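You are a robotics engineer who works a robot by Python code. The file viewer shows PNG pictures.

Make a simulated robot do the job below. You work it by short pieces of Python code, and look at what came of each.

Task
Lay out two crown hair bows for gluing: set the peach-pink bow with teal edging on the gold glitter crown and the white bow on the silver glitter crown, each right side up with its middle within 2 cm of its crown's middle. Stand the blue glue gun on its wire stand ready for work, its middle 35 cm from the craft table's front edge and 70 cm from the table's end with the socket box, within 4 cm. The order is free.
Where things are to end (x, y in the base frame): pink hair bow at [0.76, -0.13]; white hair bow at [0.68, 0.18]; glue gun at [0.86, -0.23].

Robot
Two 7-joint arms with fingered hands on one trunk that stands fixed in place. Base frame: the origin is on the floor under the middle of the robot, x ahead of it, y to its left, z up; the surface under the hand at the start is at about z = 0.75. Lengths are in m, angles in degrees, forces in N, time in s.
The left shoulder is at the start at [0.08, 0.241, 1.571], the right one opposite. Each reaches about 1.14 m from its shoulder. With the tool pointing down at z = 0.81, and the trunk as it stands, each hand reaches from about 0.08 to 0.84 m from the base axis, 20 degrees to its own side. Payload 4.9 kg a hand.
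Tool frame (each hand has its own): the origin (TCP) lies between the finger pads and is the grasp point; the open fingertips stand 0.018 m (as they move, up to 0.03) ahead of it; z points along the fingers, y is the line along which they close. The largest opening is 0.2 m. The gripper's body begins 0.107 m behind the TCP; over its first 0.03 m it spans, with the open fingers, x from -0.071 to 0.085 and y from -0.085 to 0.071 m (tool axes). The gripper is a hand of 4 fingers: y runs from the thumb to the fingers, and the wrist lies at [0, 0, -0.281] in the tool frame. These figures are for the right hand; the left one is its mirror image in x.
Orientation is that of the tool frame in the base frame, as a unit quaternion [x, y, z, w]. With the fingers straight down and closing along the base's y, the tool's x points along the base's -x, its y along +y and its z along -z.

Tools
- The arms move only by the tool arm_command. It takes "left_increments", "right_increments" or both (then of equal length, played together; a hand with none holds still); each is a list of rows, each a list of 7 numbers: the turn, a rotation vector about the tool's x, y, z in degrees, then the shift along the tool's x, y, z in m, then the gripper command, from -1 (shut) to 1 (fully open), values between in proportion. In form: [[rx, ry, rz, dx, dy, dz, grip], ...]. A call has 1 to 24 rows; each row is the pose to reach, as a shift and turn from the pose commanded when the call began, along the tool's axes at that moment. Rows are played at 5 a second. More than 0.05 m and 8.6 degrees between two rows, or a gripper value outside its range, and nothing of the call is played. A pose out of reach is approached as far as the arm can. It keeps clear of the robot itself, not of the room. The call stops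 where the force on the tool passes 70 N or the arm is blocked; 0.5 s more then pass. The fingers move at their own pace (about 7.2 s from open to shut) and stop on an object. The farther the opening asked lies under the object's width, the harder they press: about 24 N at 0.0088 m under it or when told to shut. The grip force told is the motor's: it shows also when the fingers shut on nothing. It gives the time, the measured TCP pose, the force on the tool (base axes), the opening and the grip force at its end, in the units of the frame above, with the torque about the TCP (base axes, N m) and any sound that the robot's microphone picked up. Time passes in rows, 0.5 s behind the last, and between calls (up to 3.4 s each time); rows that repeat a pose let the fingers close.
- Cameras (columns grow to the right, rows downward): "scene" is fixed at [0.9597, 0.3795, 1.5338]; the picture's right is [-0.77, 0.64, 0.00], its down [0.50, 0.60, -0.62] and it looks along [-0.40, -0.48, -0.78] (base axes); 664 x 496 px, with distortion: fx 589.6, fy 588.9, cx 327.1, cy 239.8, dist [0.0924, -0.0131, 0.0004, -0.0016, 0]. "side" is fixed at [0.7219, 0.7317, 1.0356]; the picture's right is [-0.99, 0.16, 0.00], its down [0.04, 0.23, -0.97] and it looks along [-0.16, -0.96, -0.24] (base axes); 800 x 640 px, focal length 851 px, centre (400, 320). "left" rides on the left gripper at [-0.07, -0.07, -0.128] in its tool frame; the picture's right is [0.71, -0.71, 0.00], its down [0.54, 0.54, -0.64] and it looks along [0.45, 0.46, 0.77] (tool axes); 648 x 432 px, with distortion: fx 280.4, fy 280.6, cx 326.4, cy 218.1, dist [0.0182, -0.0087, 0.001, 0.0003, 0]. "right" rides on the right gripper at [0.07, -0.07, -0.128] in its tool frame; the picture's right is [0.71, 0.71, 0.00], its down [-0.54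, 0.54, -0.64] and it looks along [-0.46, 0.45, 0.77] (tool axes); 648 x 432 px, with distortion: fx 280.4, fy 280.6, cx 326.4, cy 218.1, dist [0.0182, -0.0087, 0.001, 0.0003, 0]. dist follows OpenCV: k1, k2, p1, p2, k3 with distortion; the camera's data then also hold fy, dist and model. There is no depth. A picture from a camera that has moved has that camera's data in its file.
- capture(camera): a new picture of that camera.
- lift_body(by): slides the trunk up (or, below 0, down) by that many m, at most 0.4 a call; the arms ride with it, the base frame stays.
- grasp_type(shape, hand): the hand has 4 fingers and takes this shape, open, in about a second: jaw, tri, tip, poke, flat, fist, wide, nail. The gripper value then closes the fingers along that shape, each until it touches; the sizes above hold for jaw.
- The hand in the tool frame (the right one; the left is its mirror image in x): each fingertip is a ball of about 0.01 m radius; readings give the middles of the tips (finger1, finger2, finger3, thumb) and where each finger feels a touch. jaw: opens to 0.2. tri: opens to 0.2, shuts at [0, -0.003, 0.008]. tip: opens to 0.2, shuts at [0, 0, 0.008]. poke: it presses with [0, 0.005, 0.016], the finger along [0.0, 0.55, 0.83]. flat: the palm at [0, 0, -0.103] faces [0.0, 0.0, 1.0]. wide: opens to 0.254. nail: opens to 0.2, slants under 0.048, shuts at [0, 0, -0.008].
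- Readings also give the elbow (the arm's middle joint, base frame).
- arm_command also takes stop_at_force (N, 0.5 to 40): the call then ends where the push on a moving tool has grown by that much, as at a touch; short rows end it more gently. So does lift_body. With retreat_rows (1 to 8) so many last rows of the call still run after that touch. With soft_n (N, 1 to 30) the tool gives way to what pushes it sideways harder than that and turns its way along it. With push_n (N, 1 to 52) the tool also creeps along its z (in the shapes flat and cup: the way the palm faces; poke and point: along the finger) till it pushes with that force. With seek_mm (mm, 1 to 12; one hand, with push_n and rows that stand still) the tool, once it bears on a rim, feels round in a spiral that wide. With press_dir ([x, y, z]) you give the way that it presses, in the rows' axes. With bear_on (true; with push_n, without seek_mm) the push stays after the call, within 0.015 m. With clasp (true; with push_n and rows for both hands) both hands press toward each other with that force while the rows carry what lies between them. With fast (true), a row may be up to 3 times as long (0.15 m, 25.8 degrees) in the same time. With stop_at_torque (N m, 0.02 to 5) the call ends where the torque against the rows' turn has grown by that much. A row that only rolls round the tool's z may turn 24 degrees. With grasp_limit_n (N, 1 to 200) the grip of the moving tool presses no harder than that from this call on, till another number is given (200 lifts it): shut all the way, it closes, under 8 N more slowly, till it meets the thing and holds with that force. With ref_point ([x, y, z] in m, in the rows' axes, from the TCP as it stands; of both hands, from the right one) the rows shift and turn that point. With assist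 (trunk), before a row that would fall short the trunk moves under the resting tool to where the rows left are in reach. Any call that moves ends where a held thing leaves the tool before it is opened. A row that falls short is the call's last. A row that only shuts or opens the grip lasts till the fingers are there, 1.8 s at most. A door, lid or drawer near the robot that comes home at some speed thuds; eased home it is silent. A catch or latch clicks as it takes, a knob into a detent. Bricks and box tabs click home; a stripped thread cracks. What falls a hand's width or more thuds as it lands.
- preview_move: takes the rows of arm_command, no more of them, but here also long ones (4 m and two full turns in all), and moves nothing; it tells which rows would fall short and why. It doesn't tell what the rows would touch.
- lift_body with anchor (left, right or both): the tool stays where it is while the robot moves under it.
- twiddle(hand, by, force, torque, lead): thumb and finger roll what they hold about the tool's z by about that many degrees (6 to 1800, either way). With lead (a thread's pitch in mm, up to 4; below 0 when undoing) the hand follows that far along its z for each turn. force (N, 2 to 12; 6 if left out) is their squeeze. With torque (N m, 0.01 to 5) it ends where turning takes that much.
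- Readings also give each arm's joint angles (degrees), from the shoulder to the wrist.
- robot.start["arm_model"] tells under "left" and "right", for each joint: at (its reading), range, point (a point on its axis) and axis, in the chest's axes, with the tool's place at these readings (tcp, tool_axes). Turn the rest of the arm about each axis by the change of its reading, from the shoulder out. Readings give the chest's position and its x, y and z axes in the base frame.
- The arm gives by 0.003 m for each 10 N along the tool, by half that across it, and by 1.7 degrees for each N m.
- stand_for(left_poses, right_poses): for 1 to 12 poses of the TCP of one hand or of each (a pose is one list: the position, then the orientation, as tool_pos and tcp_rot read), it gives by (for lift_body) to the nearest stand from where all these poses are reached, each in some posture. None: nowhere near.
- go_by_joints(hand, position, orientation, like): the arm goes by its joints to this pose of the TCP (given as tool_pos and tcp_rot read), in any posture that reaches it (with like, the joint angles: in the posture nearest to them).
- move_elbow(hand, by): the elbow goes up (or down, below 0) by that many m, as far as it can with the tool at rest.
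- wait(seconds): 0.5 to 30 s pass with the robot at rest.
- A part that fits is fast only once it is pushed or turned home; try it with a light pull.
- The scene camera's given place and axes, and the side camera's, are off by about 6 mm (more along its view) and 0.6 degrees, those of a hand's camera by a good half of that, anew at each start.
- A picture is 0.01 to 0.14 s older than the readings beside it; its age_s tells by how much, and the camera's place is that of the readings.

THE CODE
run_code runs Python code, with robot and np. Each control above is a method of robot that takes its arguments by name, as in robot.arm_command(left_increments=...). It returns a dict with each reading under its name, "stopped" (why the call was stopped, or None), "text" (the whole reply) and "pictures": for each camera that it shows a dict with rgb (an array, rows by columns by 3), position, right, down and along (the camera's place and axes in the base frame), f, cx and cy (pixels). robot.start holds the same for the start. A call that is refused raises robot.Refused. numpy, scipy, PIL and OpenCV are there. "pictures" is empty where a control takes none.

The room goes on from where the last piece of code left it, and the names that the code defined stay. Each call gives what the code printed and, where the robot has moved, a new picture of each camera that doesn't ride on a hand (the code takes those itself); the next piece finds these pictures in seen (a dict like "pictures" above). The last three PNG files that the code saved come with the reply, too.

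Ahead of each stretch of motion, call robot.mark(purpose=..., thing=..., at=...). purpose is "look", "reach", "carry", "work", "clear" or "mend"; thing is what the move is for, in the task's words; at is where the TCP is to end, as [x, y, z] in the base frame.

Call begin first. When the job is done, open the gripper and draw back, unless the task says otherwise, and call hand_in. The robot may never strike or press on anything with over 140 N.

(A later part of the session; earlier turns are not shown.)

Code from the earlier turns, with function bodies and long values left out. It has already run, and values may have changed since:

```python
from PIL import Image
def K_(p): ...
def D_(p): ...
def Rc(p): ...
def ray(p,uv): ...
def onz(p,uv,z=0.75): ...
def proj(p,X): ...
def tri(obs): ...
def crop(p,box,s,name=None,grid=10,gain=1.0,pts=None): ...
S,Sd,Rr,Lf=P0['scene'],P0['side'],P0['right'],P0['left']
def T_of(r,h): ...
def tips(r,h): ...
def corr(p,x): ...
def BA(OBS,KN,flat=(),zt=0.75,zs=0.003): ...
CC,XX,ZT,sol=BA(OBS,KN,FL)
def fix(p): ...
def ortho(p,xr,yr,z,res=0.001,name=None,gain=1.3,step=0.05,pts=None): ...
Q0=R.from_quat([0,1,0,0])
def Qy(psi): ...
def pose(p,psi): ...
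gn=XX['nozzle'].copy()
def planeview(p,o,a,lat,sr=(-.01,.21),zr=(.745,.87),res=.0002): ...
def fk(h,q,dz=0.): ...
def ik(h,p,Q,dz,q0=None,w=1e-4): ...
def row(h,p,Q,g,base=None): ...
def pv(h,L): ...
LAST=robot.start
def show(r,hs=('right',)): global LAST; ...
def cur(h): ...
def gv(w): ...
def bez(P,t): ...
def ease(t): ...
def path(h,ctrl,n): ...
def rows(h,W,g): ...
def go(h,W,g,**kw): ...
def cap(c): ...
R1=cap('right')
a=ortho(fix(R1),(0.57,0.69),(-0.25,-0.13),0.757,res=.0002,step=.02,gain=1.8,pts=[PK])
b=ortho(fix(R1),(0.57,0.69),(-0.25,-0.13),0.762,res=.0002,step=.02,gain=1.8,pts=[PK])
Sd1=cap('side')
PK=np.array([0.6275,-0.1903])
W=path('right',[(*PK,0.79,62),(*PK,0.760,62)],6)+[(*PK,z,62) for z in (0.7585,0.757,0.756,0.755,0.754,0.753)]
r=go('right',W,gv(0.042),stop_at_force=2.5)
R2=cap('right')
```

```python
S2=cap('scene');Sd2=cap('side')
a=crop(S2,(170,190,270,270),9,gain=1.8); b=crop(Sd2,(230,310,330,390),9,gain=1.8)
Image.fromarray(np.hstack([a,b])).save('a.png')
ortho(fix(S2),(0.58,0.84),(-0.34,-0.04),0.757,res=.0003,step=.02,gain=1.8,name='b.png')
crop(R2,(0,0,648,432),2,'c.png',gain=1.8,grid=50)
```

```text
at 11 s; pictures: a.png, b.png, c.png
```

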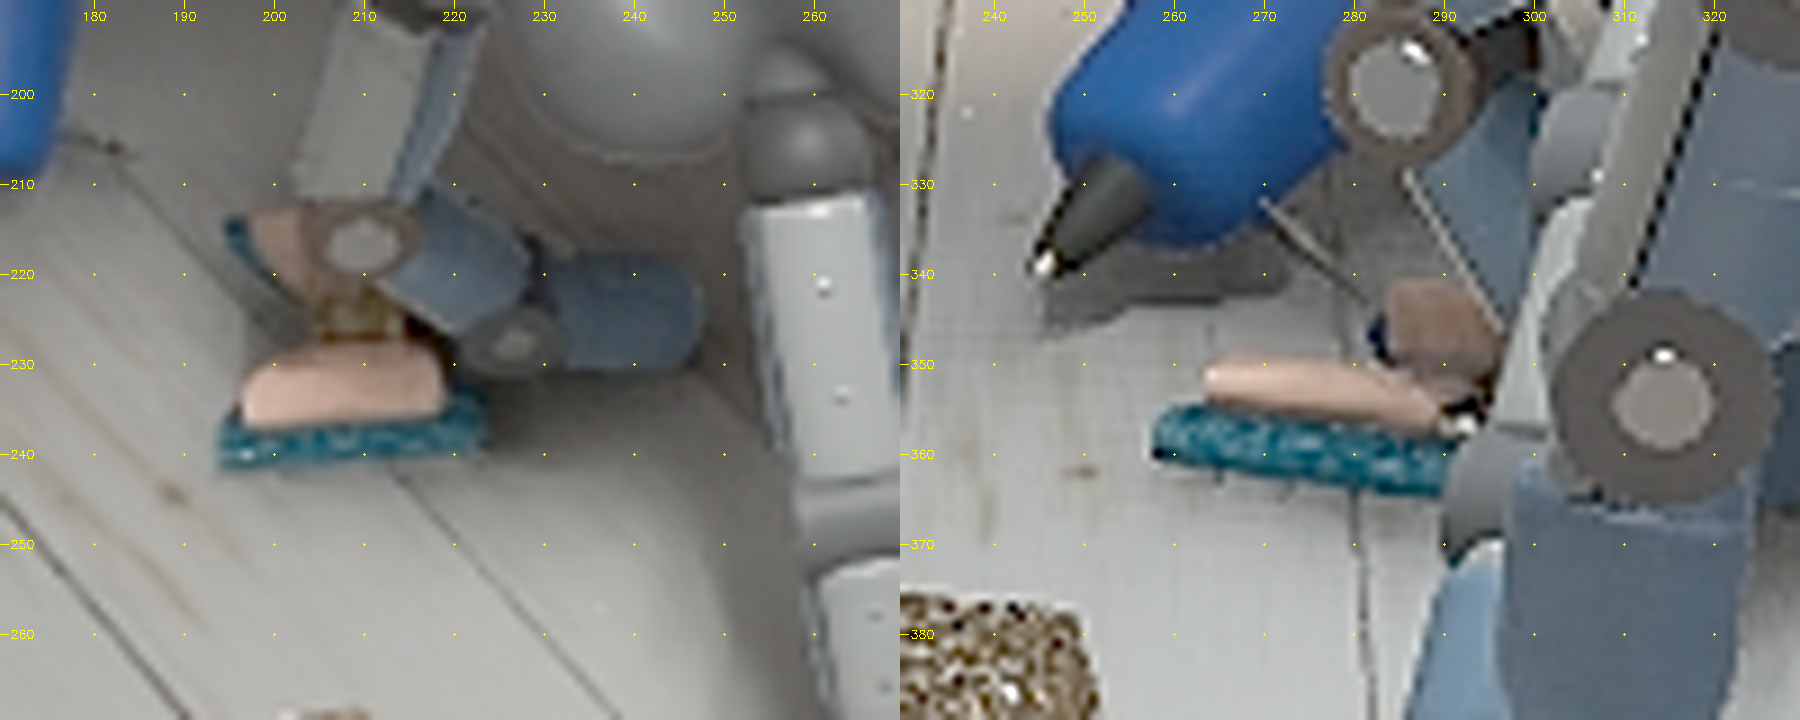

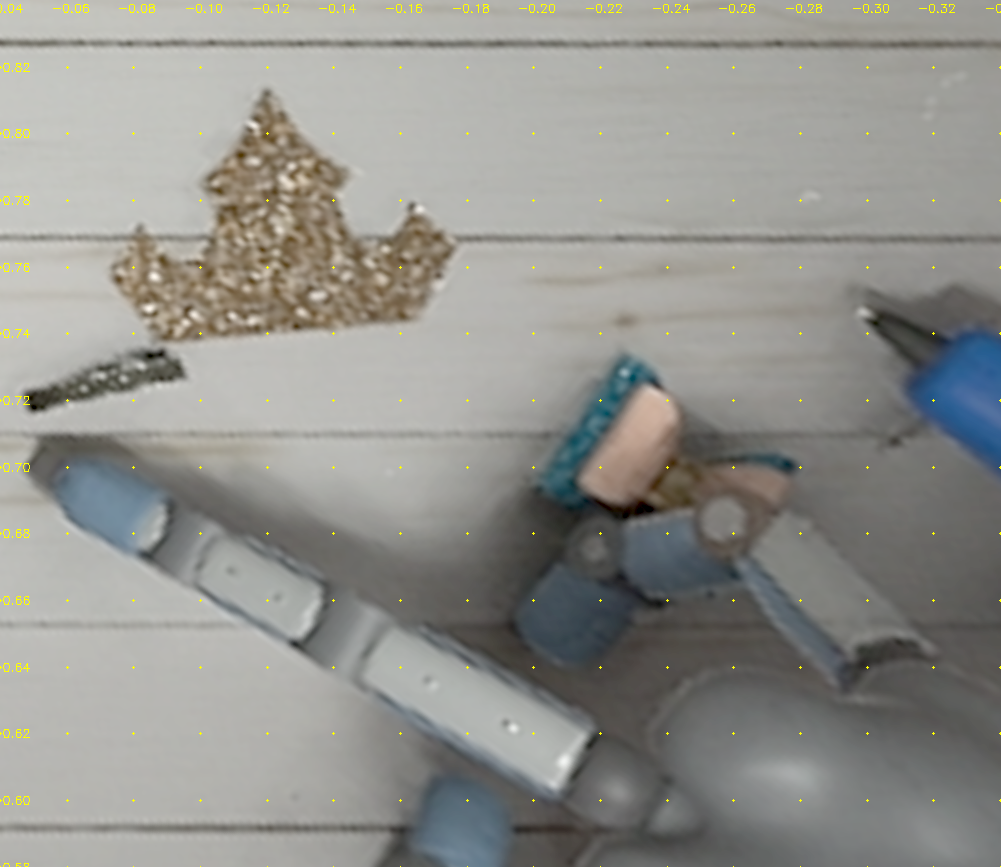

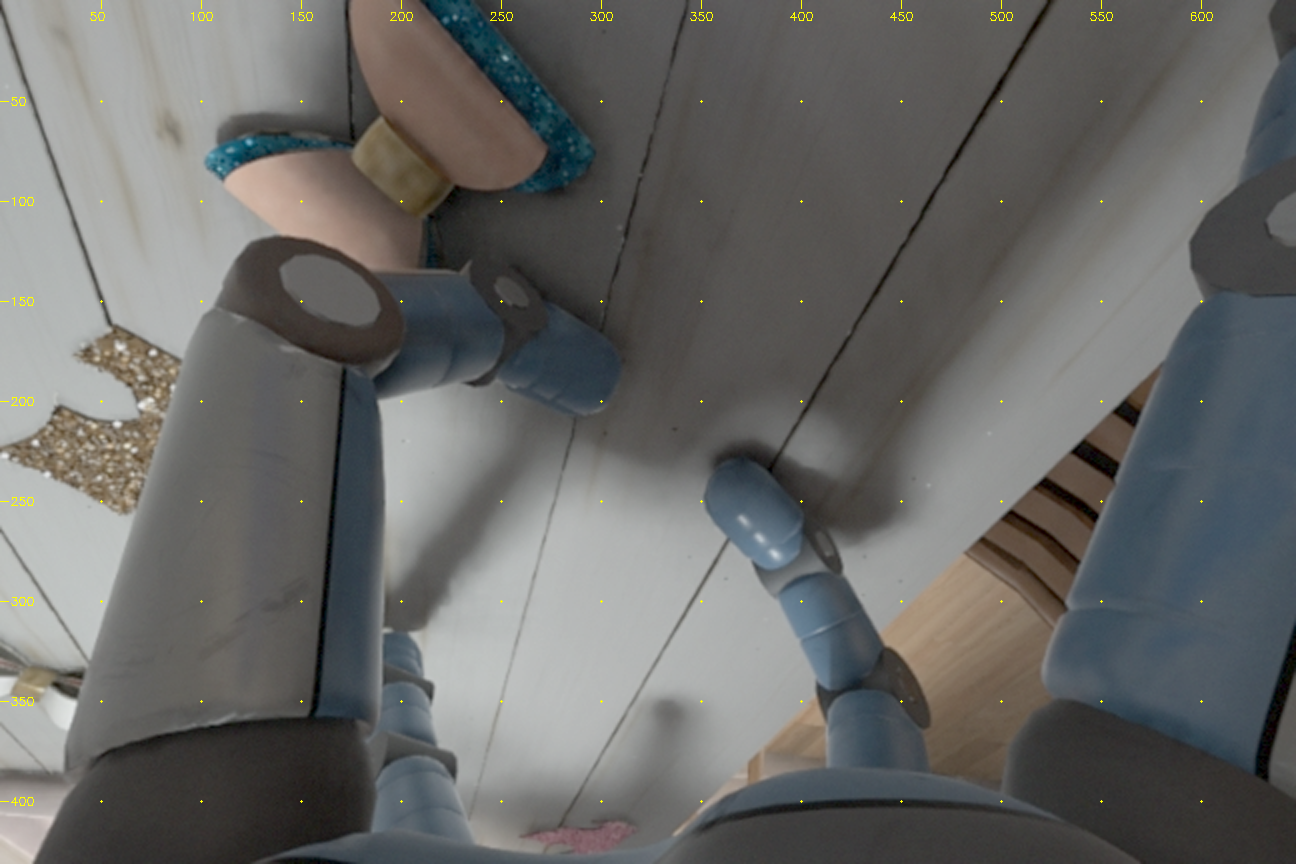

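```python
p,Q,ps=cur('right')
def on_tool_plane(pic,uv,ax,val,p,Q):
    o,d=ray(fix(pic),uv); o=Q.inv().apply(o-p); d=Q.inv().apply(d); return o+d*(val-o[ax])/d[ax]
print('distal',on_tool_plane(S2,(226.5,227.5),0,-.011,p,Q),on_tool_plane(R2,(255,145),0,.011,p,Q))
print('mid',on_tool_plane(S2,(210,216.7),0,-.012,p,Q),on_tool_plane(Sd2,(285,319.3),0,-.012,p,Q),on_tool_plane(R2,(164,145),0,.012,p,Q))
print('knot',tri([(fix(R2),(200,83)),(fix(S2),(208.8,224))]))
print('corner',tri([(fix(R2),(103,81)),(fix(S2),(194,239.5)),(fix(Sd2),(257.5,357.5))]))
print('gtip',tri([(fix(R2),(36,177.5)),(fix(S),(190.3,280.3)),(fix(Sd),(215.5,380))]))
a=ortho(fix(R2),(0.64,0.76),(-0.30,-0.18),0.757,res=.0002,step=.02,gain=1.8); b=ortho(fix(R2),(0.64,0.76),(-0.30,-0.18),0.761,res=.0002,step=.02,gain=1.8)
Image.fromarray(np.hstack([a,b])).save('a.png')
def seg(a,b,ra,rb=None,n=14):
    rb=ra if rb is None else rb
    t=np.linspace(0,1,n)[:,None]; return np.c_[np.array(a)*(1-t)+np.array(b)*t,ra*(1-t)+rb*t]
def gun_spheres(gn,hd):
    a=np.array([np.cos(np.radians(hd)),np.sin(np.radians(hd))]); l=np.array([-a[1],a[0]])
    f=lambda s,la,z:[*(gn[:2]-s*a+la*l),z]
    return np.vstack([seg(f(0,0,.763),f(.018,0,.772),.002,.007),seg(f(.03,0,.778),f(.125,0,.824),.018,.019),seg(f(.14,0,.834),f(.179,0,.853),.004),seg(f(.12,0,.80),f(.165,0,.765),.016),seg(f(.038,.024,.753),f(.035,.01,.77),.001),seg(f(.038,-.024,.753),f(.035,-.01,.77),.001),seg(f(.12,.017,.812),f(.13,.017,.815),.004)])
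def hand_spheres(p,psi,h='right',w=0.041,nail=True):
    L=[]; m=1 if h=='right' else -1; r=w/2+.01
    for s in(1,-1):
        if nail: L+=[seg((0,s*r,-.008),(0,s*(r+.024),-.012),.0105),seg((0,s*(r+.024),-.012),(0,s*(r+.048),-.045),.0105,.013),seg((0,s*(r+.048),-.045),(0,s*.055,-.115),.013)]
        else: L+=[seg((0,s*r,.008),(0,s*(r+.005),-.016),.0105),seg((0,s*(r+.005),-.016),(0,s*(r+.03),-.045),.0105,.013),seg((0,s*(r+.03),-.045),(0,s*.055,-.115),.013)]
        L+=[seg((s*.146,0,-.0135),(s*.055,0,-.115),.011,.014,n=30)]
    L+=[seg((m*.07,-.07,-.135),(0,0,-.17),.022),seg((0,0,-.17),(0,0,-.25),.07,.05)]
    A=np.vstack(L); return np.c_[np.array(p)+Qy(psi).apply(A[:,:3]),A[:,3]]
def clear(A,B):
    D=np.linalg.norm(A[:,None,:3]-B[None,:,:3],axis=2)-A[:,None,3]-B[None,:,3]; i,j=np.unravel_index(D.argmin(),D.shape); return round(D.min(),4),A[i,:3],B[j,:3]
GS=gun_spheres(gn,48.9)
for psi in (52,56,60,65): print(psi,clear(hand_spheres((.695,-.240,.753),psi),GS))
```

```text
distal [-0.011  -0.0561 -0.0191] [ 0.011  -0.0556 -0.0168]
mid [-0.012  -0.0781 -0.053 ] [-0.012  -0.0779 -0.0529] [ 0.012  -0.0789 -0.0531]
knot (array([ 0.695 , -0.2424,  0.7594]), [0.0002, 0.0002])
corner (array([ 0.7326, -0.2311,  0.7572]), [0.0002, 0.0009, 0.0009])
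gtip (array([ 0.7786, -0.1677,  0.7521]), [0.0001, 0.0001, 0.0001])
52 (np.float64(0.0069), array([ 0.7438, -0.2781,  0.7752]), array([ 0.7461, -0.2959,  0.7644]))
56 (np.float64(0.0095), array([ 0.7463, -0.2746,  0.7752]), array([ 0.7479, -0.2938,  0.763 ]))
60 (np.float64(0.0126), array([ 0.747 , -0.27  ,  0.7726]), array([ 0.7479, -0.2938,  0.763 ]))
65 (np.float64(0.012), array([ 0.6333, -0.3723,  0.7665]), array([ 0.6531, -0.4025,  0.7812]))
at 11 s; pictures: a.png
```

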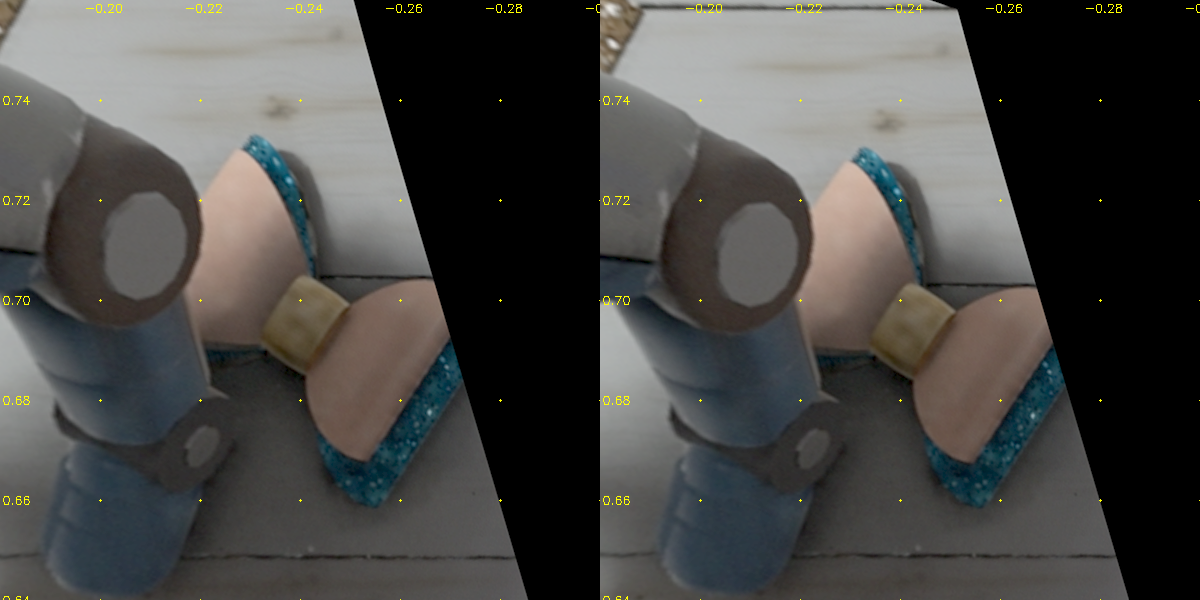

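```python
def hand_spheres(p,psi,h='right',w=0.041,nail=True):
    L=[]; m=1 if h=='right' else -1; r=w/2+.01
    for s in(1,-1):
        if nail: L+=[seg((0,s*r,-.008),(0,s*(r+.0255),-.018),.0105),seg((0,s*(r+.0255),-.018),(0,s*(r+.048),-.053),.0105,.014),seg((0,s*(r+.048),-.053),(0,s*.055,-.115),.013)]
        else: L+=[seg((0,s*r,.008),(0,s*(r+.01),-.016),.0105),seg((0,s*(r+.01),-.016),(0,s*(r+.035),-.05),.0105,.014),seg((0,s*(r+.035),-.05),(0,s*.055,-.115),.013)]
        L+=[seg((s*.146,0,-.0135),(s*.055,0,-.115),.011,.014,n=30)]
    L+=[seg((m*.07,-.07,-.135),(0,0,-.17),.022),seg((0,0,-.17),(0,0,-.25),.07,.05)]
    A=np.vstack(L); return np.c_[np.array(p)+Qy(psi).apply(A[:,:3]),A[:,3]]
PK=np.array([0.695,-0.2412])
p,Q,ps=cur('right')
W=path('right',[(p[0],p[1],0.80,61.6),(p[0],p[1],0.81,61),(*PK,0.81,59),(*PK,0.778,59)],10)
for w in W: print(w,clear(hand_spheres(w[:3],w[3]),GS)[0])
print(clear(hand_spheres((*PK,.752),59),GS))
assert min(clear(hand_spheres(w[:3],w[3]),GS)[0] for w in W)>0.015
robot.mark(purpose='mend',thing='pink hair bow',at=[*map(float,PK),0.753])
r=go('right',W,gv(0.042))
R3=cap('right'); crop(R3,(120,20,480,320),3,'b.png',gain=1.8)
ortho(fix(R3),(0.64,0.76),(-0.30,-0.18),0.759,res=.0002,step=.02,gain=1.8,name='a.png',pts=[cur('right')[0]])
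```

```text
[ 0.6259 -0.1909  0.7614 61.5855] 0.069
[ 0.6265 -0.1913  0.774  61.5266] 0.0736
[ 0.6291 -0.1932  0.7866 61.3577] 0.0775
[ 0.6358 -0.1981  0.7964 61.0339] 0.0765
[ 0.6475 -0.2066  0.8019 60.5621] 0.0687
[ 0.6628 -0.2178  0.8026 60.0176] 0.055
[ 0.6779 -0.2288  0.7988 59.5215] 0.0376
[ 0.6889 -0.2368  0.7918 59.1811] 0.025
[ 0.694  -0.2405  0.7839 59.0279] 0.0198
[ 0.695  -0.2412  0.778  59.    ] 0.0193
(np.float64(0.0123), array([ 0.746 , -0.2718,  0.7754]), array([ 0.7479, -0.2938,  0.763 ]))
t 13.0 stopped None chest [0.0052, -0.0008, 1.4225]
  right [ 0.6942 -0.2408  0.7784] ypr [59.33  0.01 -0.26] F [-0.2, 0.0, -1.2] T [-0.01, -0.01, 0.03] w 0.0411 ff 0.1
   tips [[0.1467, 0.0002, -0.0138], [-0.0003, 0.0316, -0.008], [-0.146, 0.0001, -0.0131], [0.0004, -0.0294, -0.0077]] q [4.5, 21.0, -6.4, 80.9, 2.2, -101.6, -147.3] elbow [0.2779, -0.2499, 1.0198]
  + right joints allow a turn about the tool's z of [360.0, -30.0]
at 13 s; pictures: scene, side, b.png, a.png
```

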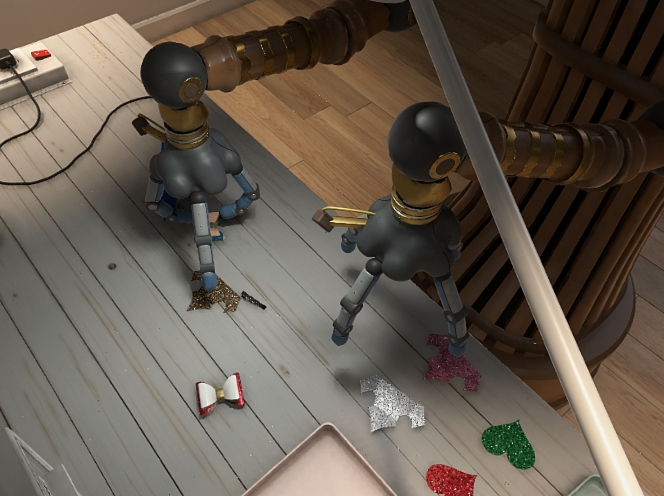

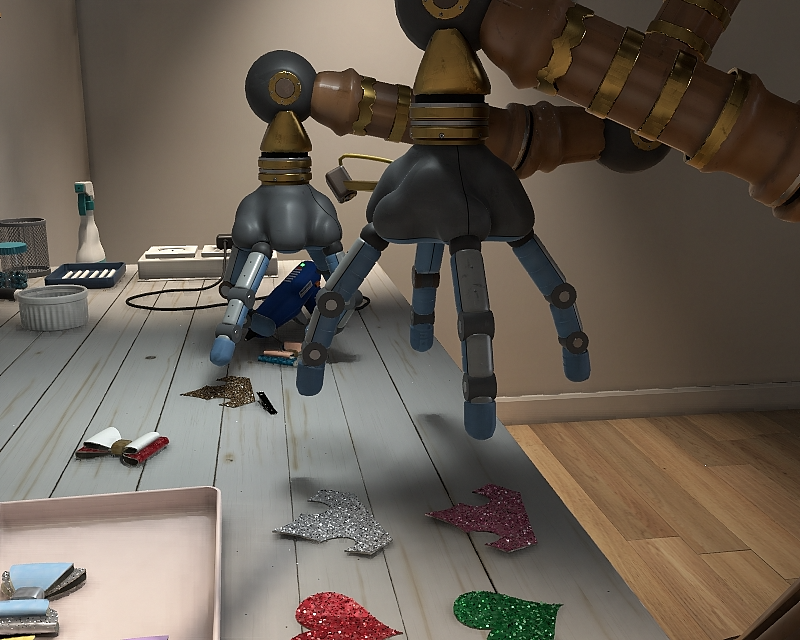

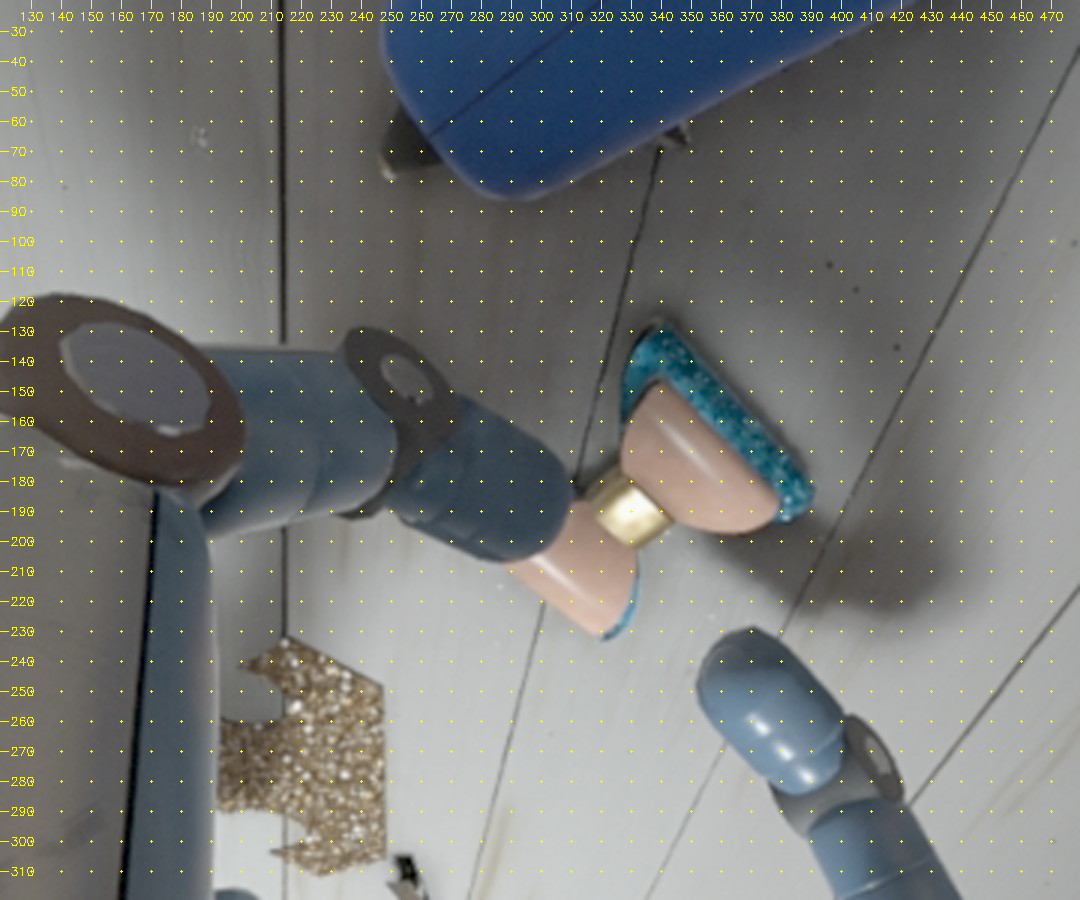

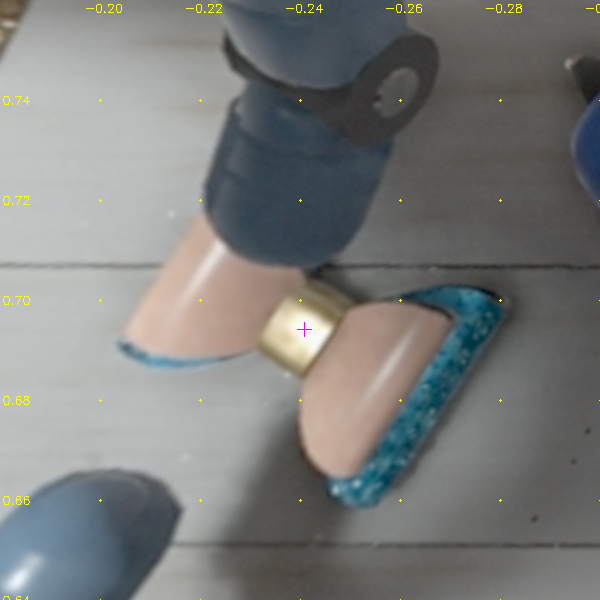

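```python
PK=np.array([0.6945,-0.2405])
robot.mark(purpose='reach',thing='pink hair bow',at=[*map(float,PK),0.752])
W=[(*PK,z,59) for z in (0.770,0.762,0.757,0.7545,0.753,0.752,0.751)]
r=go('right',W,gv(0.042),stop_at_force=2.5)
R4=cap('right'); crop(R4,(120,20,480,350),3,'b.png',gain=1.8)
Sd4=cap('side'); crop(Sd4,(170,290,390,420),6,'c.png',gain=1.8)
```

```text
t 15.0 stopped None chest [0.0051, -0.0008, 1.4225]
  right [ 0.6973 -0.2409  0.7514] ypr [58.72  0.1   0.06] F [0.4, -0.8, -0.3] T [0.02, 0.02, 0.04] w 0.0412 ff 0.1
   tips [[0.1467, 0.0002, -0.0138], [0.0003, 0.0299, -0.0082], [-0.146, 0.0001, -0.0131], [0.0004, -0.0294, -0.0077]] q [4.4, 21.0, -6.5, 77.2, 2.2, -97.9, -146.9] elbow [0.2779, -0.2499, 1.0198]
  + right_touch [None, [-0.001, 0.0291, 0.0017], None, None]
  + right joints allow a turn about the tool's z of [360.0, -30.0]
at 15 s; pictures: scene, side, b.png, c.png
```

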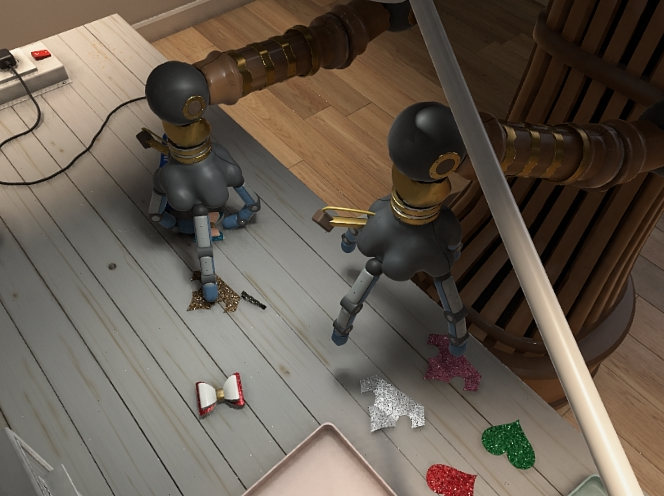

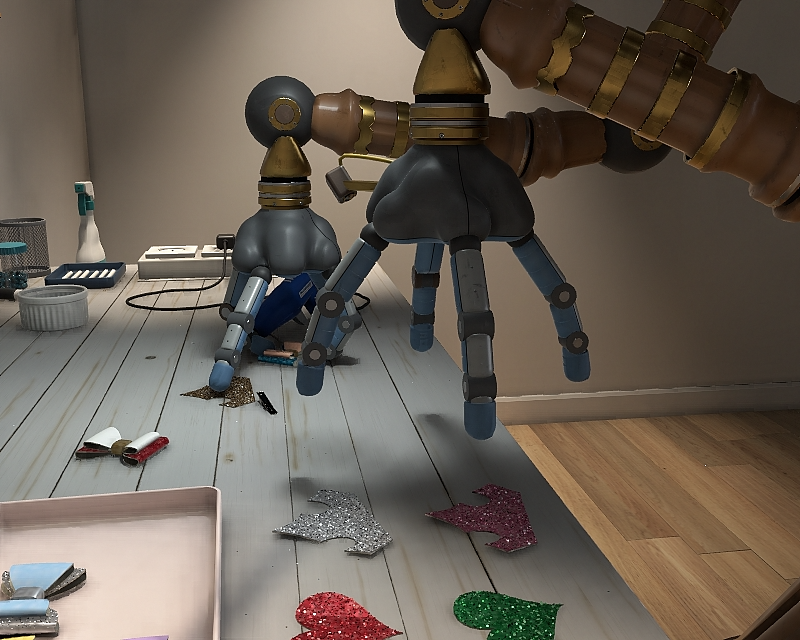

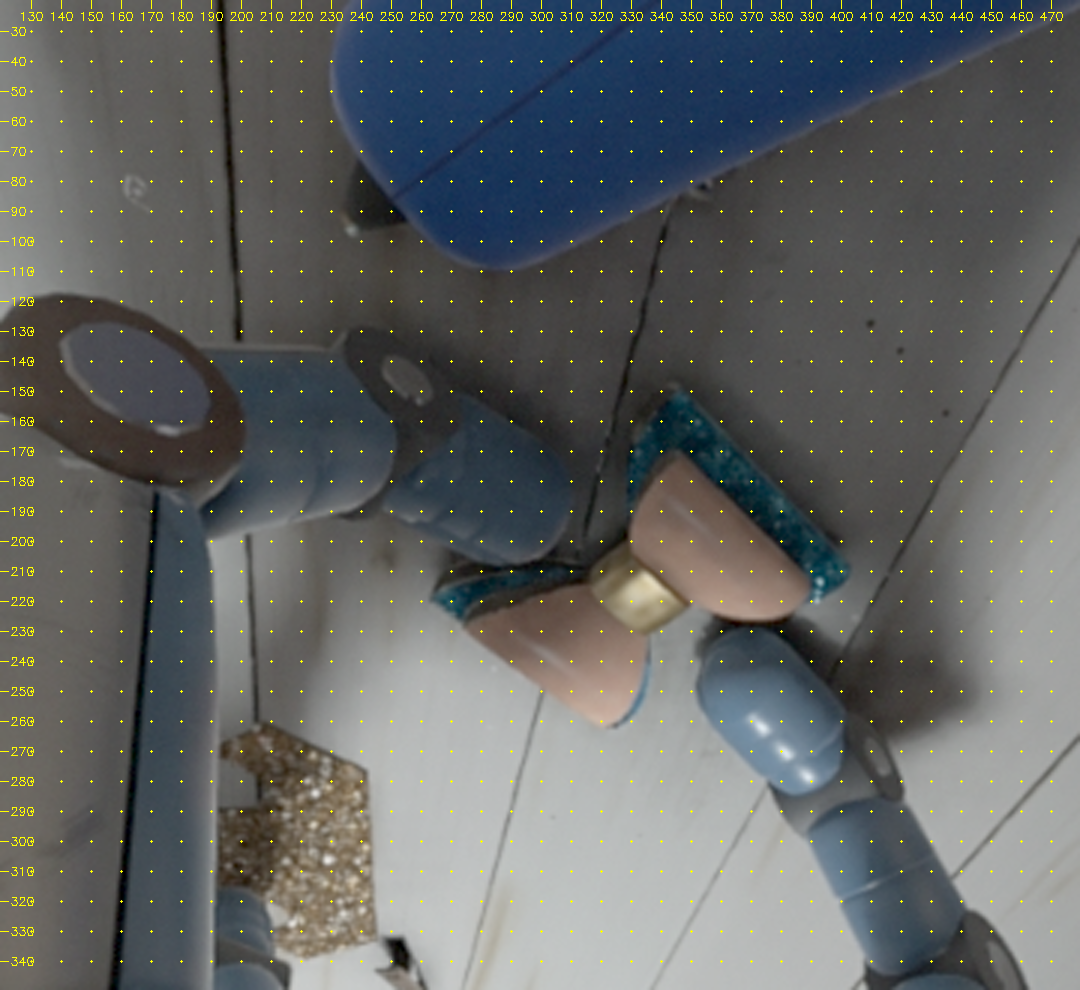

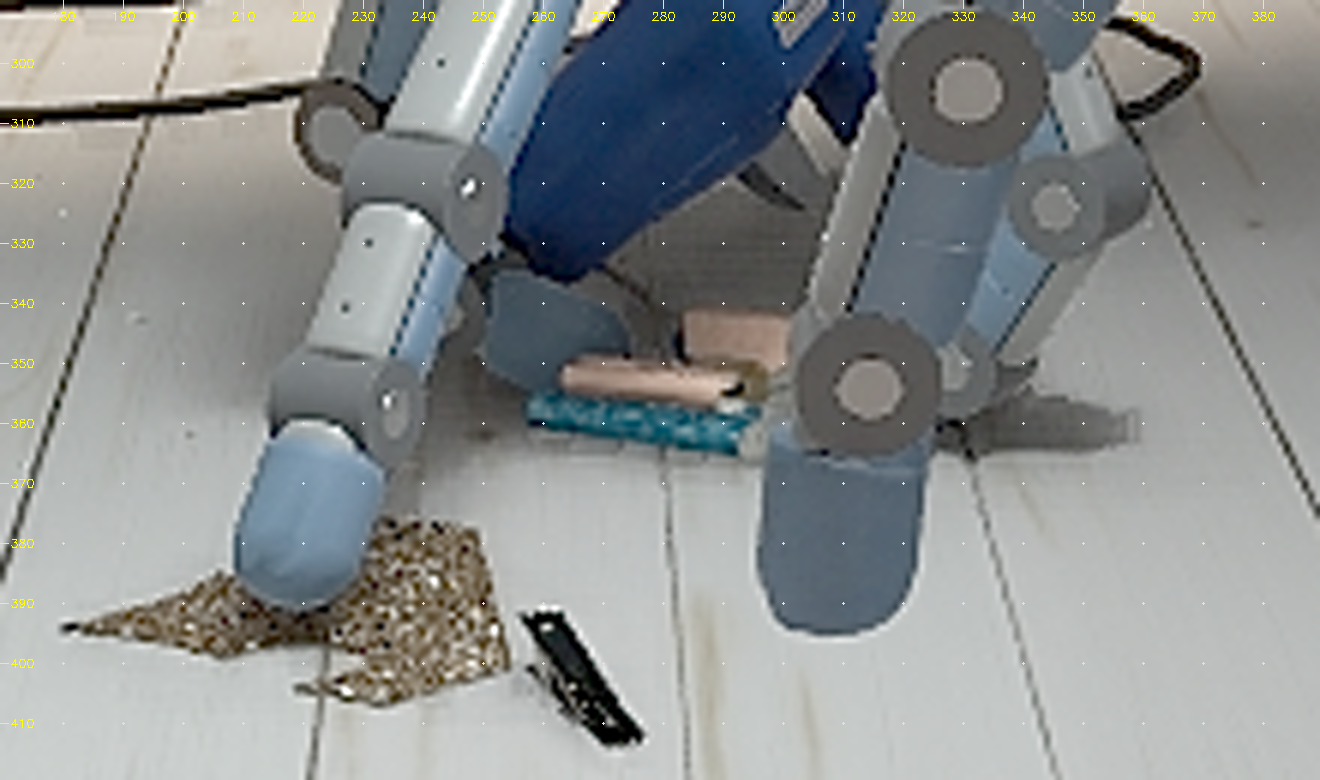

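```python
r=robot.arm_command(right_increments=[[0,0,0,0,0,0,-1]],grasp_limit_n=5); show(r)
R5=cap('right'); crop(R5,(220,110,440,320),5,'b.png',gain=1.8)
```

```text
t 16.9 stopped None chest [0.0049, -0.0007, 1.4226]
  right [ 0.6973 -0.2398  0.7527] ypr [58.82 -0.2  -0.11] F [0.1, -0.1, 3.6] T [0.06, -0.08, 0.0] w 0.0119 ff 5.3
   tips [[0.1386, -0.0005, -0.0067], [0.0002, 0.0149, -0.0078], [-0.1379, 0.0, -0.0067], [-0.0007, -0.0149, -0.0083]] q [4.5, 21.0, -6.5, 77.4, 2.3, -97.9, -146.9] elbow [0.2763, -0.252, 1.0215]
  + left_mean force [0.09, 0.13, 0.21]
  + right_mean force [-0.24, 0.15, 1.2]
  + right_touch [[0.1379, 0.0003, 0.002], [-0.0001, 0.0079, -0.0039], [-0.1378, -0.0004, 0.0008], [-0.0012, -0.0086, -0.0058]]
  + right joints allow a turn about the tool's z of [360.0, -30.0]
at 17 s; pictures: scene, side, b.png
```

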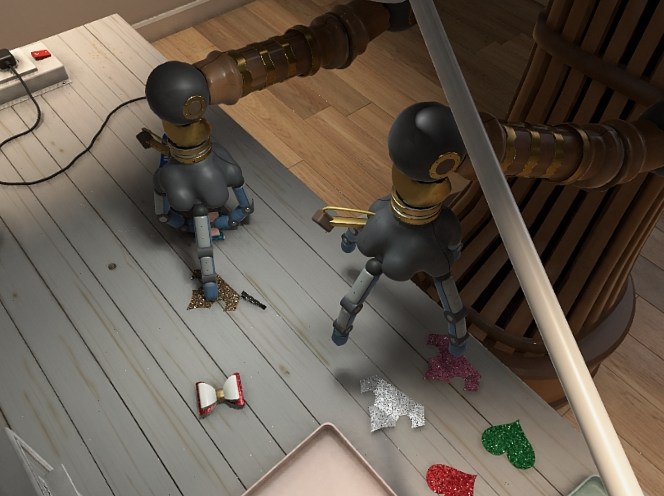

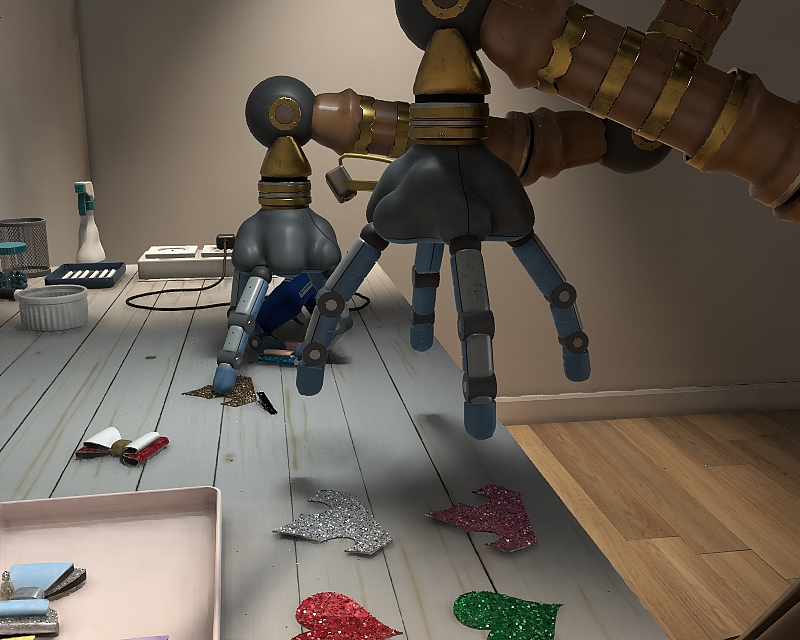

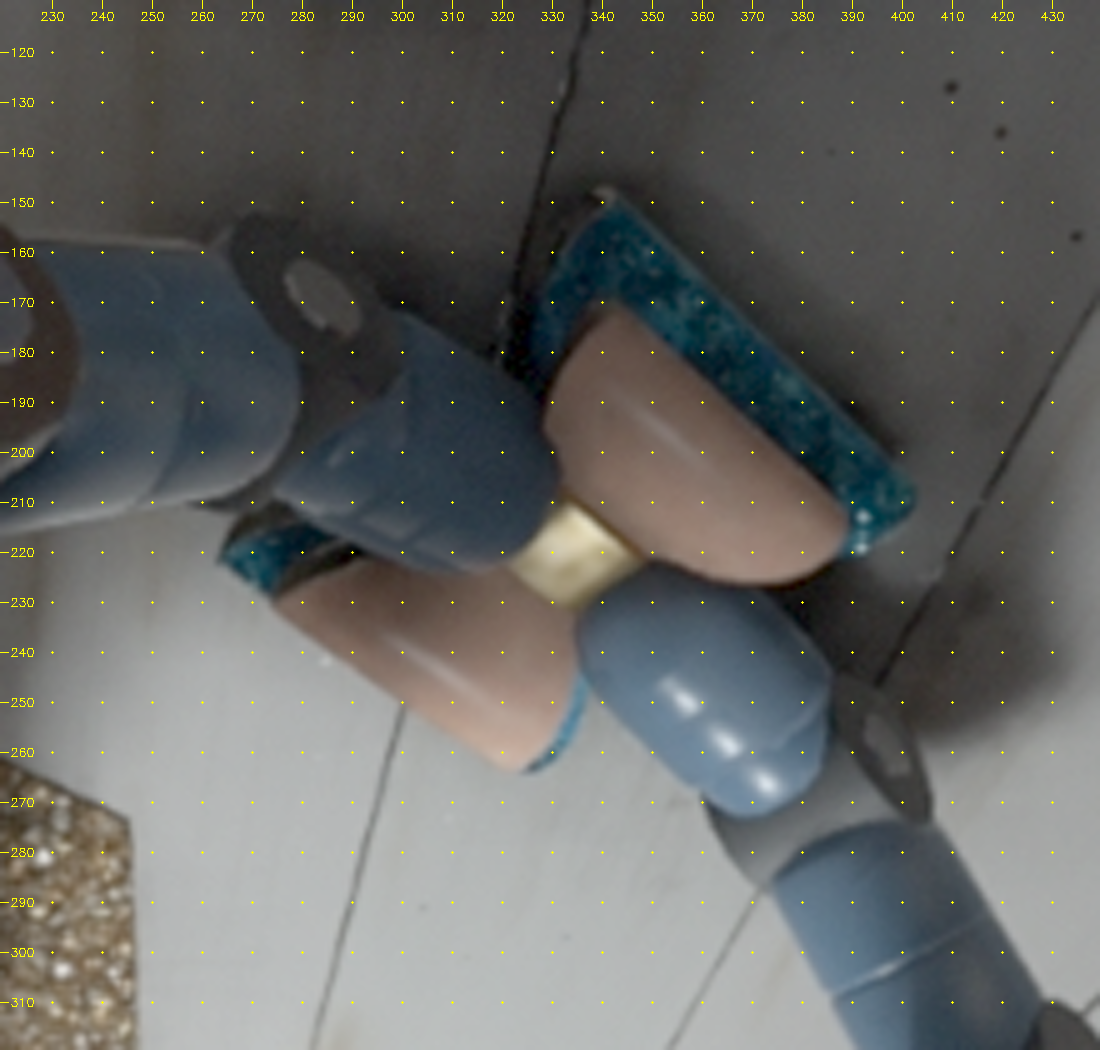

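```python
p,Q,ps=cur('right')
GC=np.array([0.762,-0.129])
W=[np.array([p[0],p[1],p[2]+d,ps]) for d in (0.008,0.016)]
ctrl=[W[-1],(p[0],p[1],0.82,ps),(0.735,-0.15,0.83,ps+3),(*GC,0.82,93),(*GC,0.782,93)]
W+=[bez(ctrl,t) for t in (0.07,0.16,0.27,0.39,0.51,0.62,0.72,0.81,0.89,0.955,1)]
cl=[clear(hand_spheres(w[:3],w[3],w=.012),GS)[0] for w in W]
for w,c in zip(W,cl): print(w,c)
print(robot.preview_move(right_increments=rows('right',W+[(*GC,0.754,93)],-1))['text'])
assert min(cl)>0.015
robot.mark(purpose='carry',thing='pink hair bow',at=[*map(float,GC),0.755])
r=go('right',W,-1)
R6=cap('right'); crop(R6,(170,70,480,340),4,'b.png',gain=1.8)
ortho(fix(R6),(0.69,0.83),(-0.20,-0.05),0.752,res=.0002,step=.02,gain=1.8,name='a.png',pts=[cur('right')[0],XX['g_tip'],XX['g_b1'],XX['g_b2'],XX['g_s1']])
Sd6=cap('side'); crop(Sd6,(140,290,360,430),6,'c.png',gain=1.8)
```

```text
[ 0.6973 -0.2398  0.7607 58.8218] 0.0222
[ 0.6973 -0.2398  0.7687 58.8218] 0.0203
[ 0.6983 -0.2374  0.7819 58.9426] 0.0189
[ 0.7023 -0.2285  0.7955 59.6398] 0.0183
[ 0.7101 -0.2119  0.8076 61.6671] 0.0206
[ 0.721  -0.1907  0.8154 65.5782] 0.0225
[ 0.7326 -0.1698  0.8182 71.1443] 0.0248
[ 0.7429 -0.1534  0.8166 77.2526] 0.0265
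[ 0.7509 -0.1418  0.8119 83.0262] 0.0272
[ 0.7566 -0.1346  0.805  87.7651] 0.0298
[ 0.7601 -0.1307  0.7967 91.0401] 0.0328
[ 0.7617 -0.1293  0.7885 92.6425] 0.0335
[ 0.762 -0.129  0.782 93.   ] 0.0305
every row is in reach
right fingertips at the last pose, as now bent (base frame): [[0.768, -0.267, 0.759], [0.746, -0.13, 0.761], [0.753, 0.009, 0.76], [0.776, -0.128, 0.761]]
t 20.0 stopped None chest [0.0056, -0.0005, 1.4225]
  right [ 0.7603 -0.128   0.7819] ypr [93.4  -0.17  0.32] F [-1.5, -0.1, 0.6] T [-0.03, 0.0, 0.02] w 0.0118 ff 4.8
   tips [[0.1246, 0.0007, 0.0024], [0.0002, 0.0149, -0.0078], [-0.1213, -0.0003, 0.0041], [-0.0007, -0.0149, -0.0083]] q [-0.5, 32.5, -15.5, 64.3, 8.5, -95.8, -168.9] elbow [0.3561, -0.2283, 1.0638]
  + right_touch [None, [0.0006, 0.0084, -0.0036], None, [0.0005, -0.0078, -0.0042]]
  + right joints allow a turn about the tool's z of [360.0, -10.0]
at 20 s; pictures: scene, side, b.png, a.png, c.png
```

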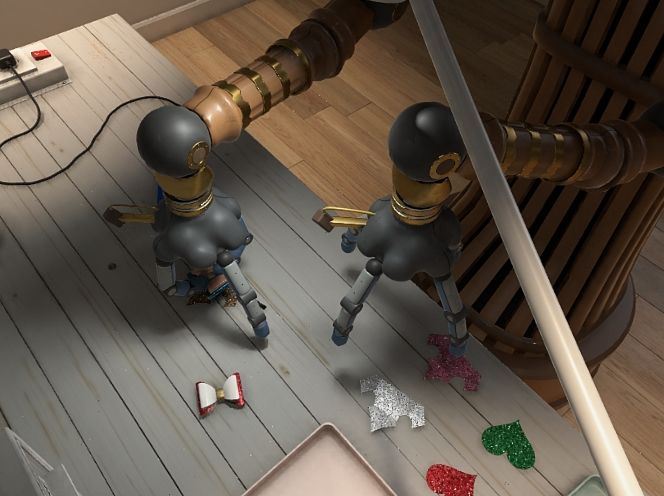

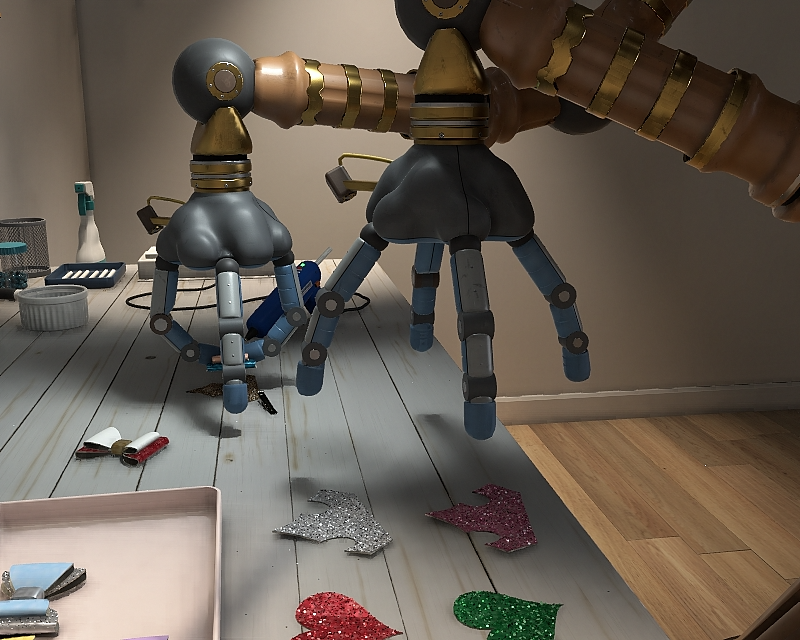

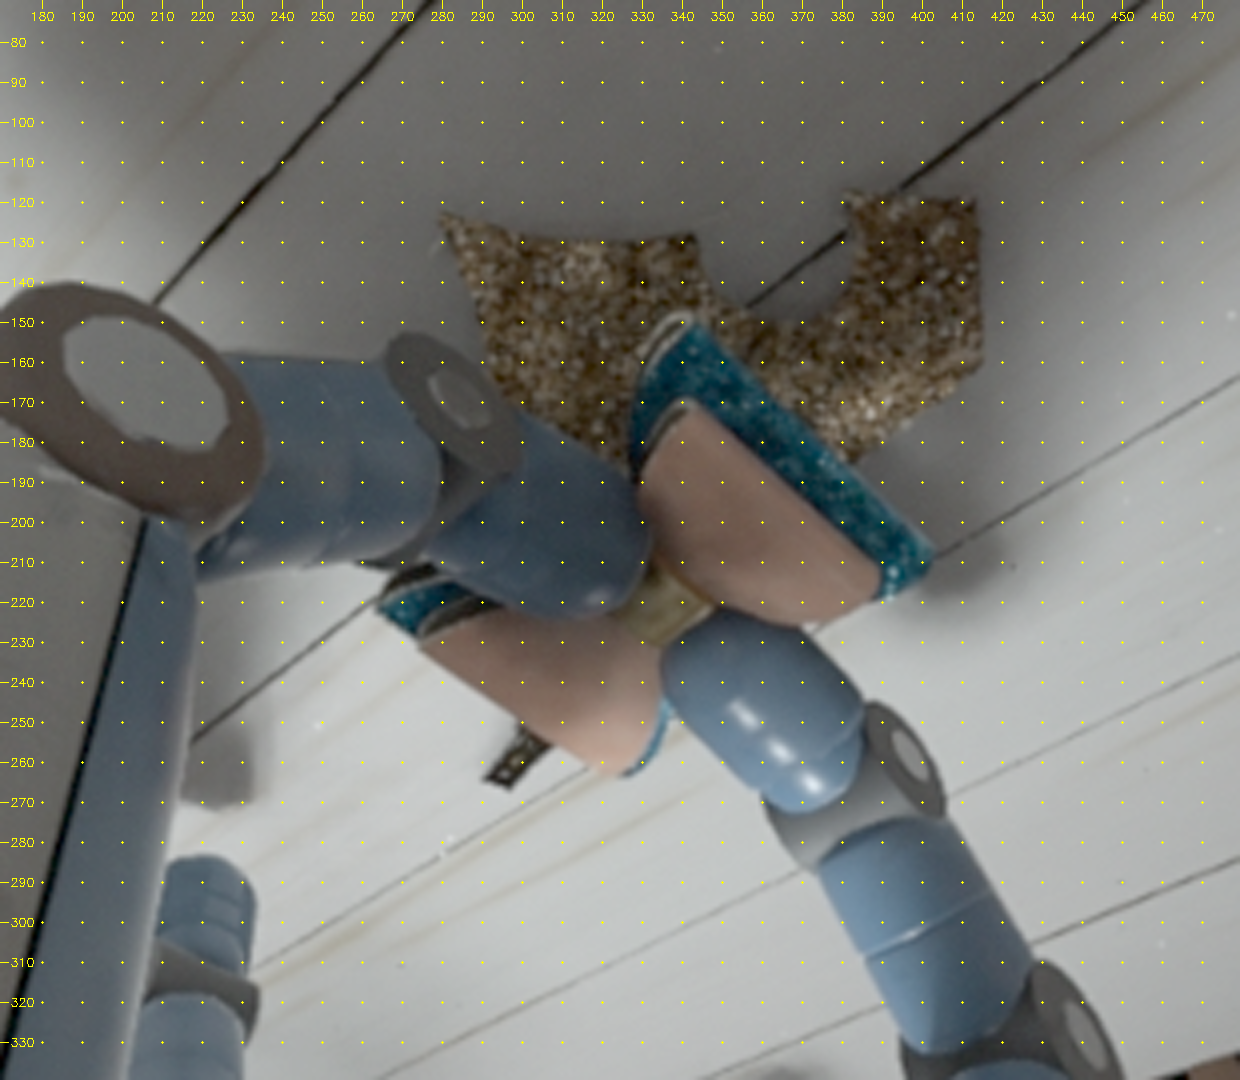

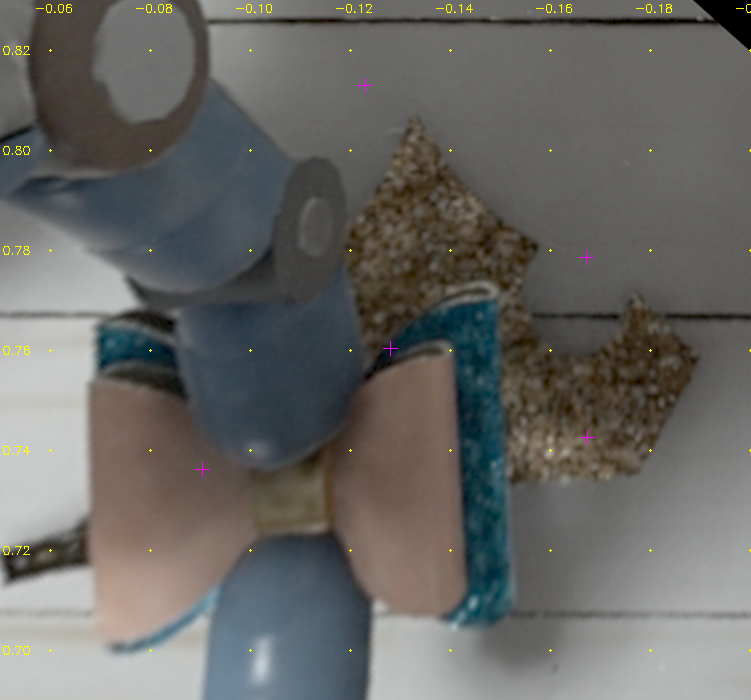

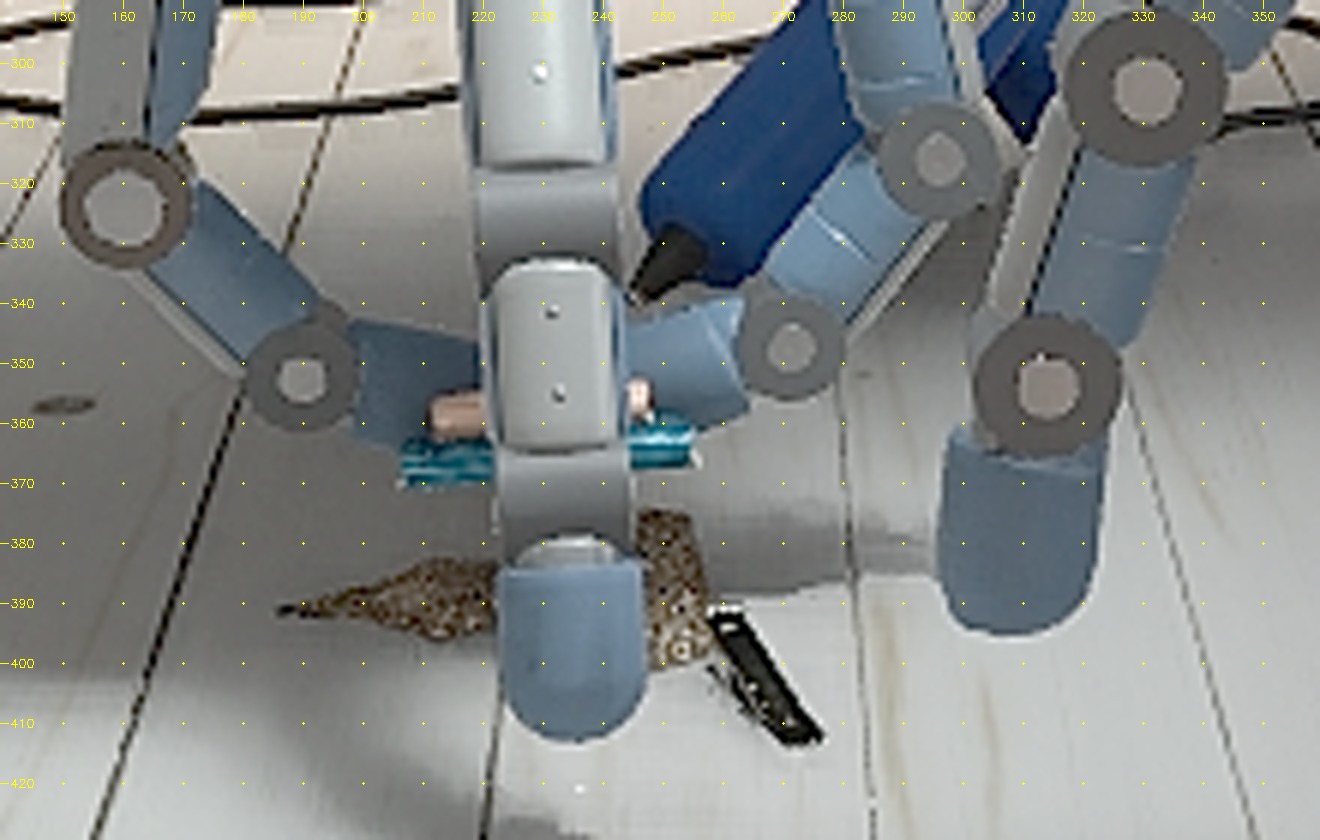

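```python
GC=np.array([0.759,-0.1345])
W=[(0.7597,-0.132,0.777,94),(*GC,0.771,94.5),(*GC,0.7675,94.5),(*GC,0.7665,94.5)]
r=go('right',W,[-1,-1,gv(0.009),gv(0.009)],stop_at_force=3)
R7=cap('right'); crop(R7,(170,70,480,340),4,'b.png',gain=1.8)
Sd7=cap('side'); crop(Sd7,(140,290,360,440),6,'c.png',gain=1.8)
```

```text
t 21.2 stopped None chest [0.0057, -0.0004, 1.4225]
  right [ 0.7598 -0.1359  0.765 ] ypr [94.3   0.16  0.17] F [0.1, -0.2, 0.9] T [0.01, 0.01, -0.03] w 0.0118 ff 4.2
   tips [[0.1246, 0.0007, 0.0024], [0.0002, 0.0149, -0.0078], [-0.1213, -0.0003, 0.0041], [-0.0007, -0.0149, -0.0083]] q [0.0, 32.1, -15.9, 62.7, 8.2, -93.6, -170.2] elbow [0.3493, -0.2304, 1.0639]
  + right_touch [None, [-0.0001, 0.0076, -0.0032], None, [0.0005, -0.0078, -0.0039]]
  + right joints allow a turn about the tool's z of [360.0, 0.0]
at 21 s; pictures: scene, side, b.png, c.png
```

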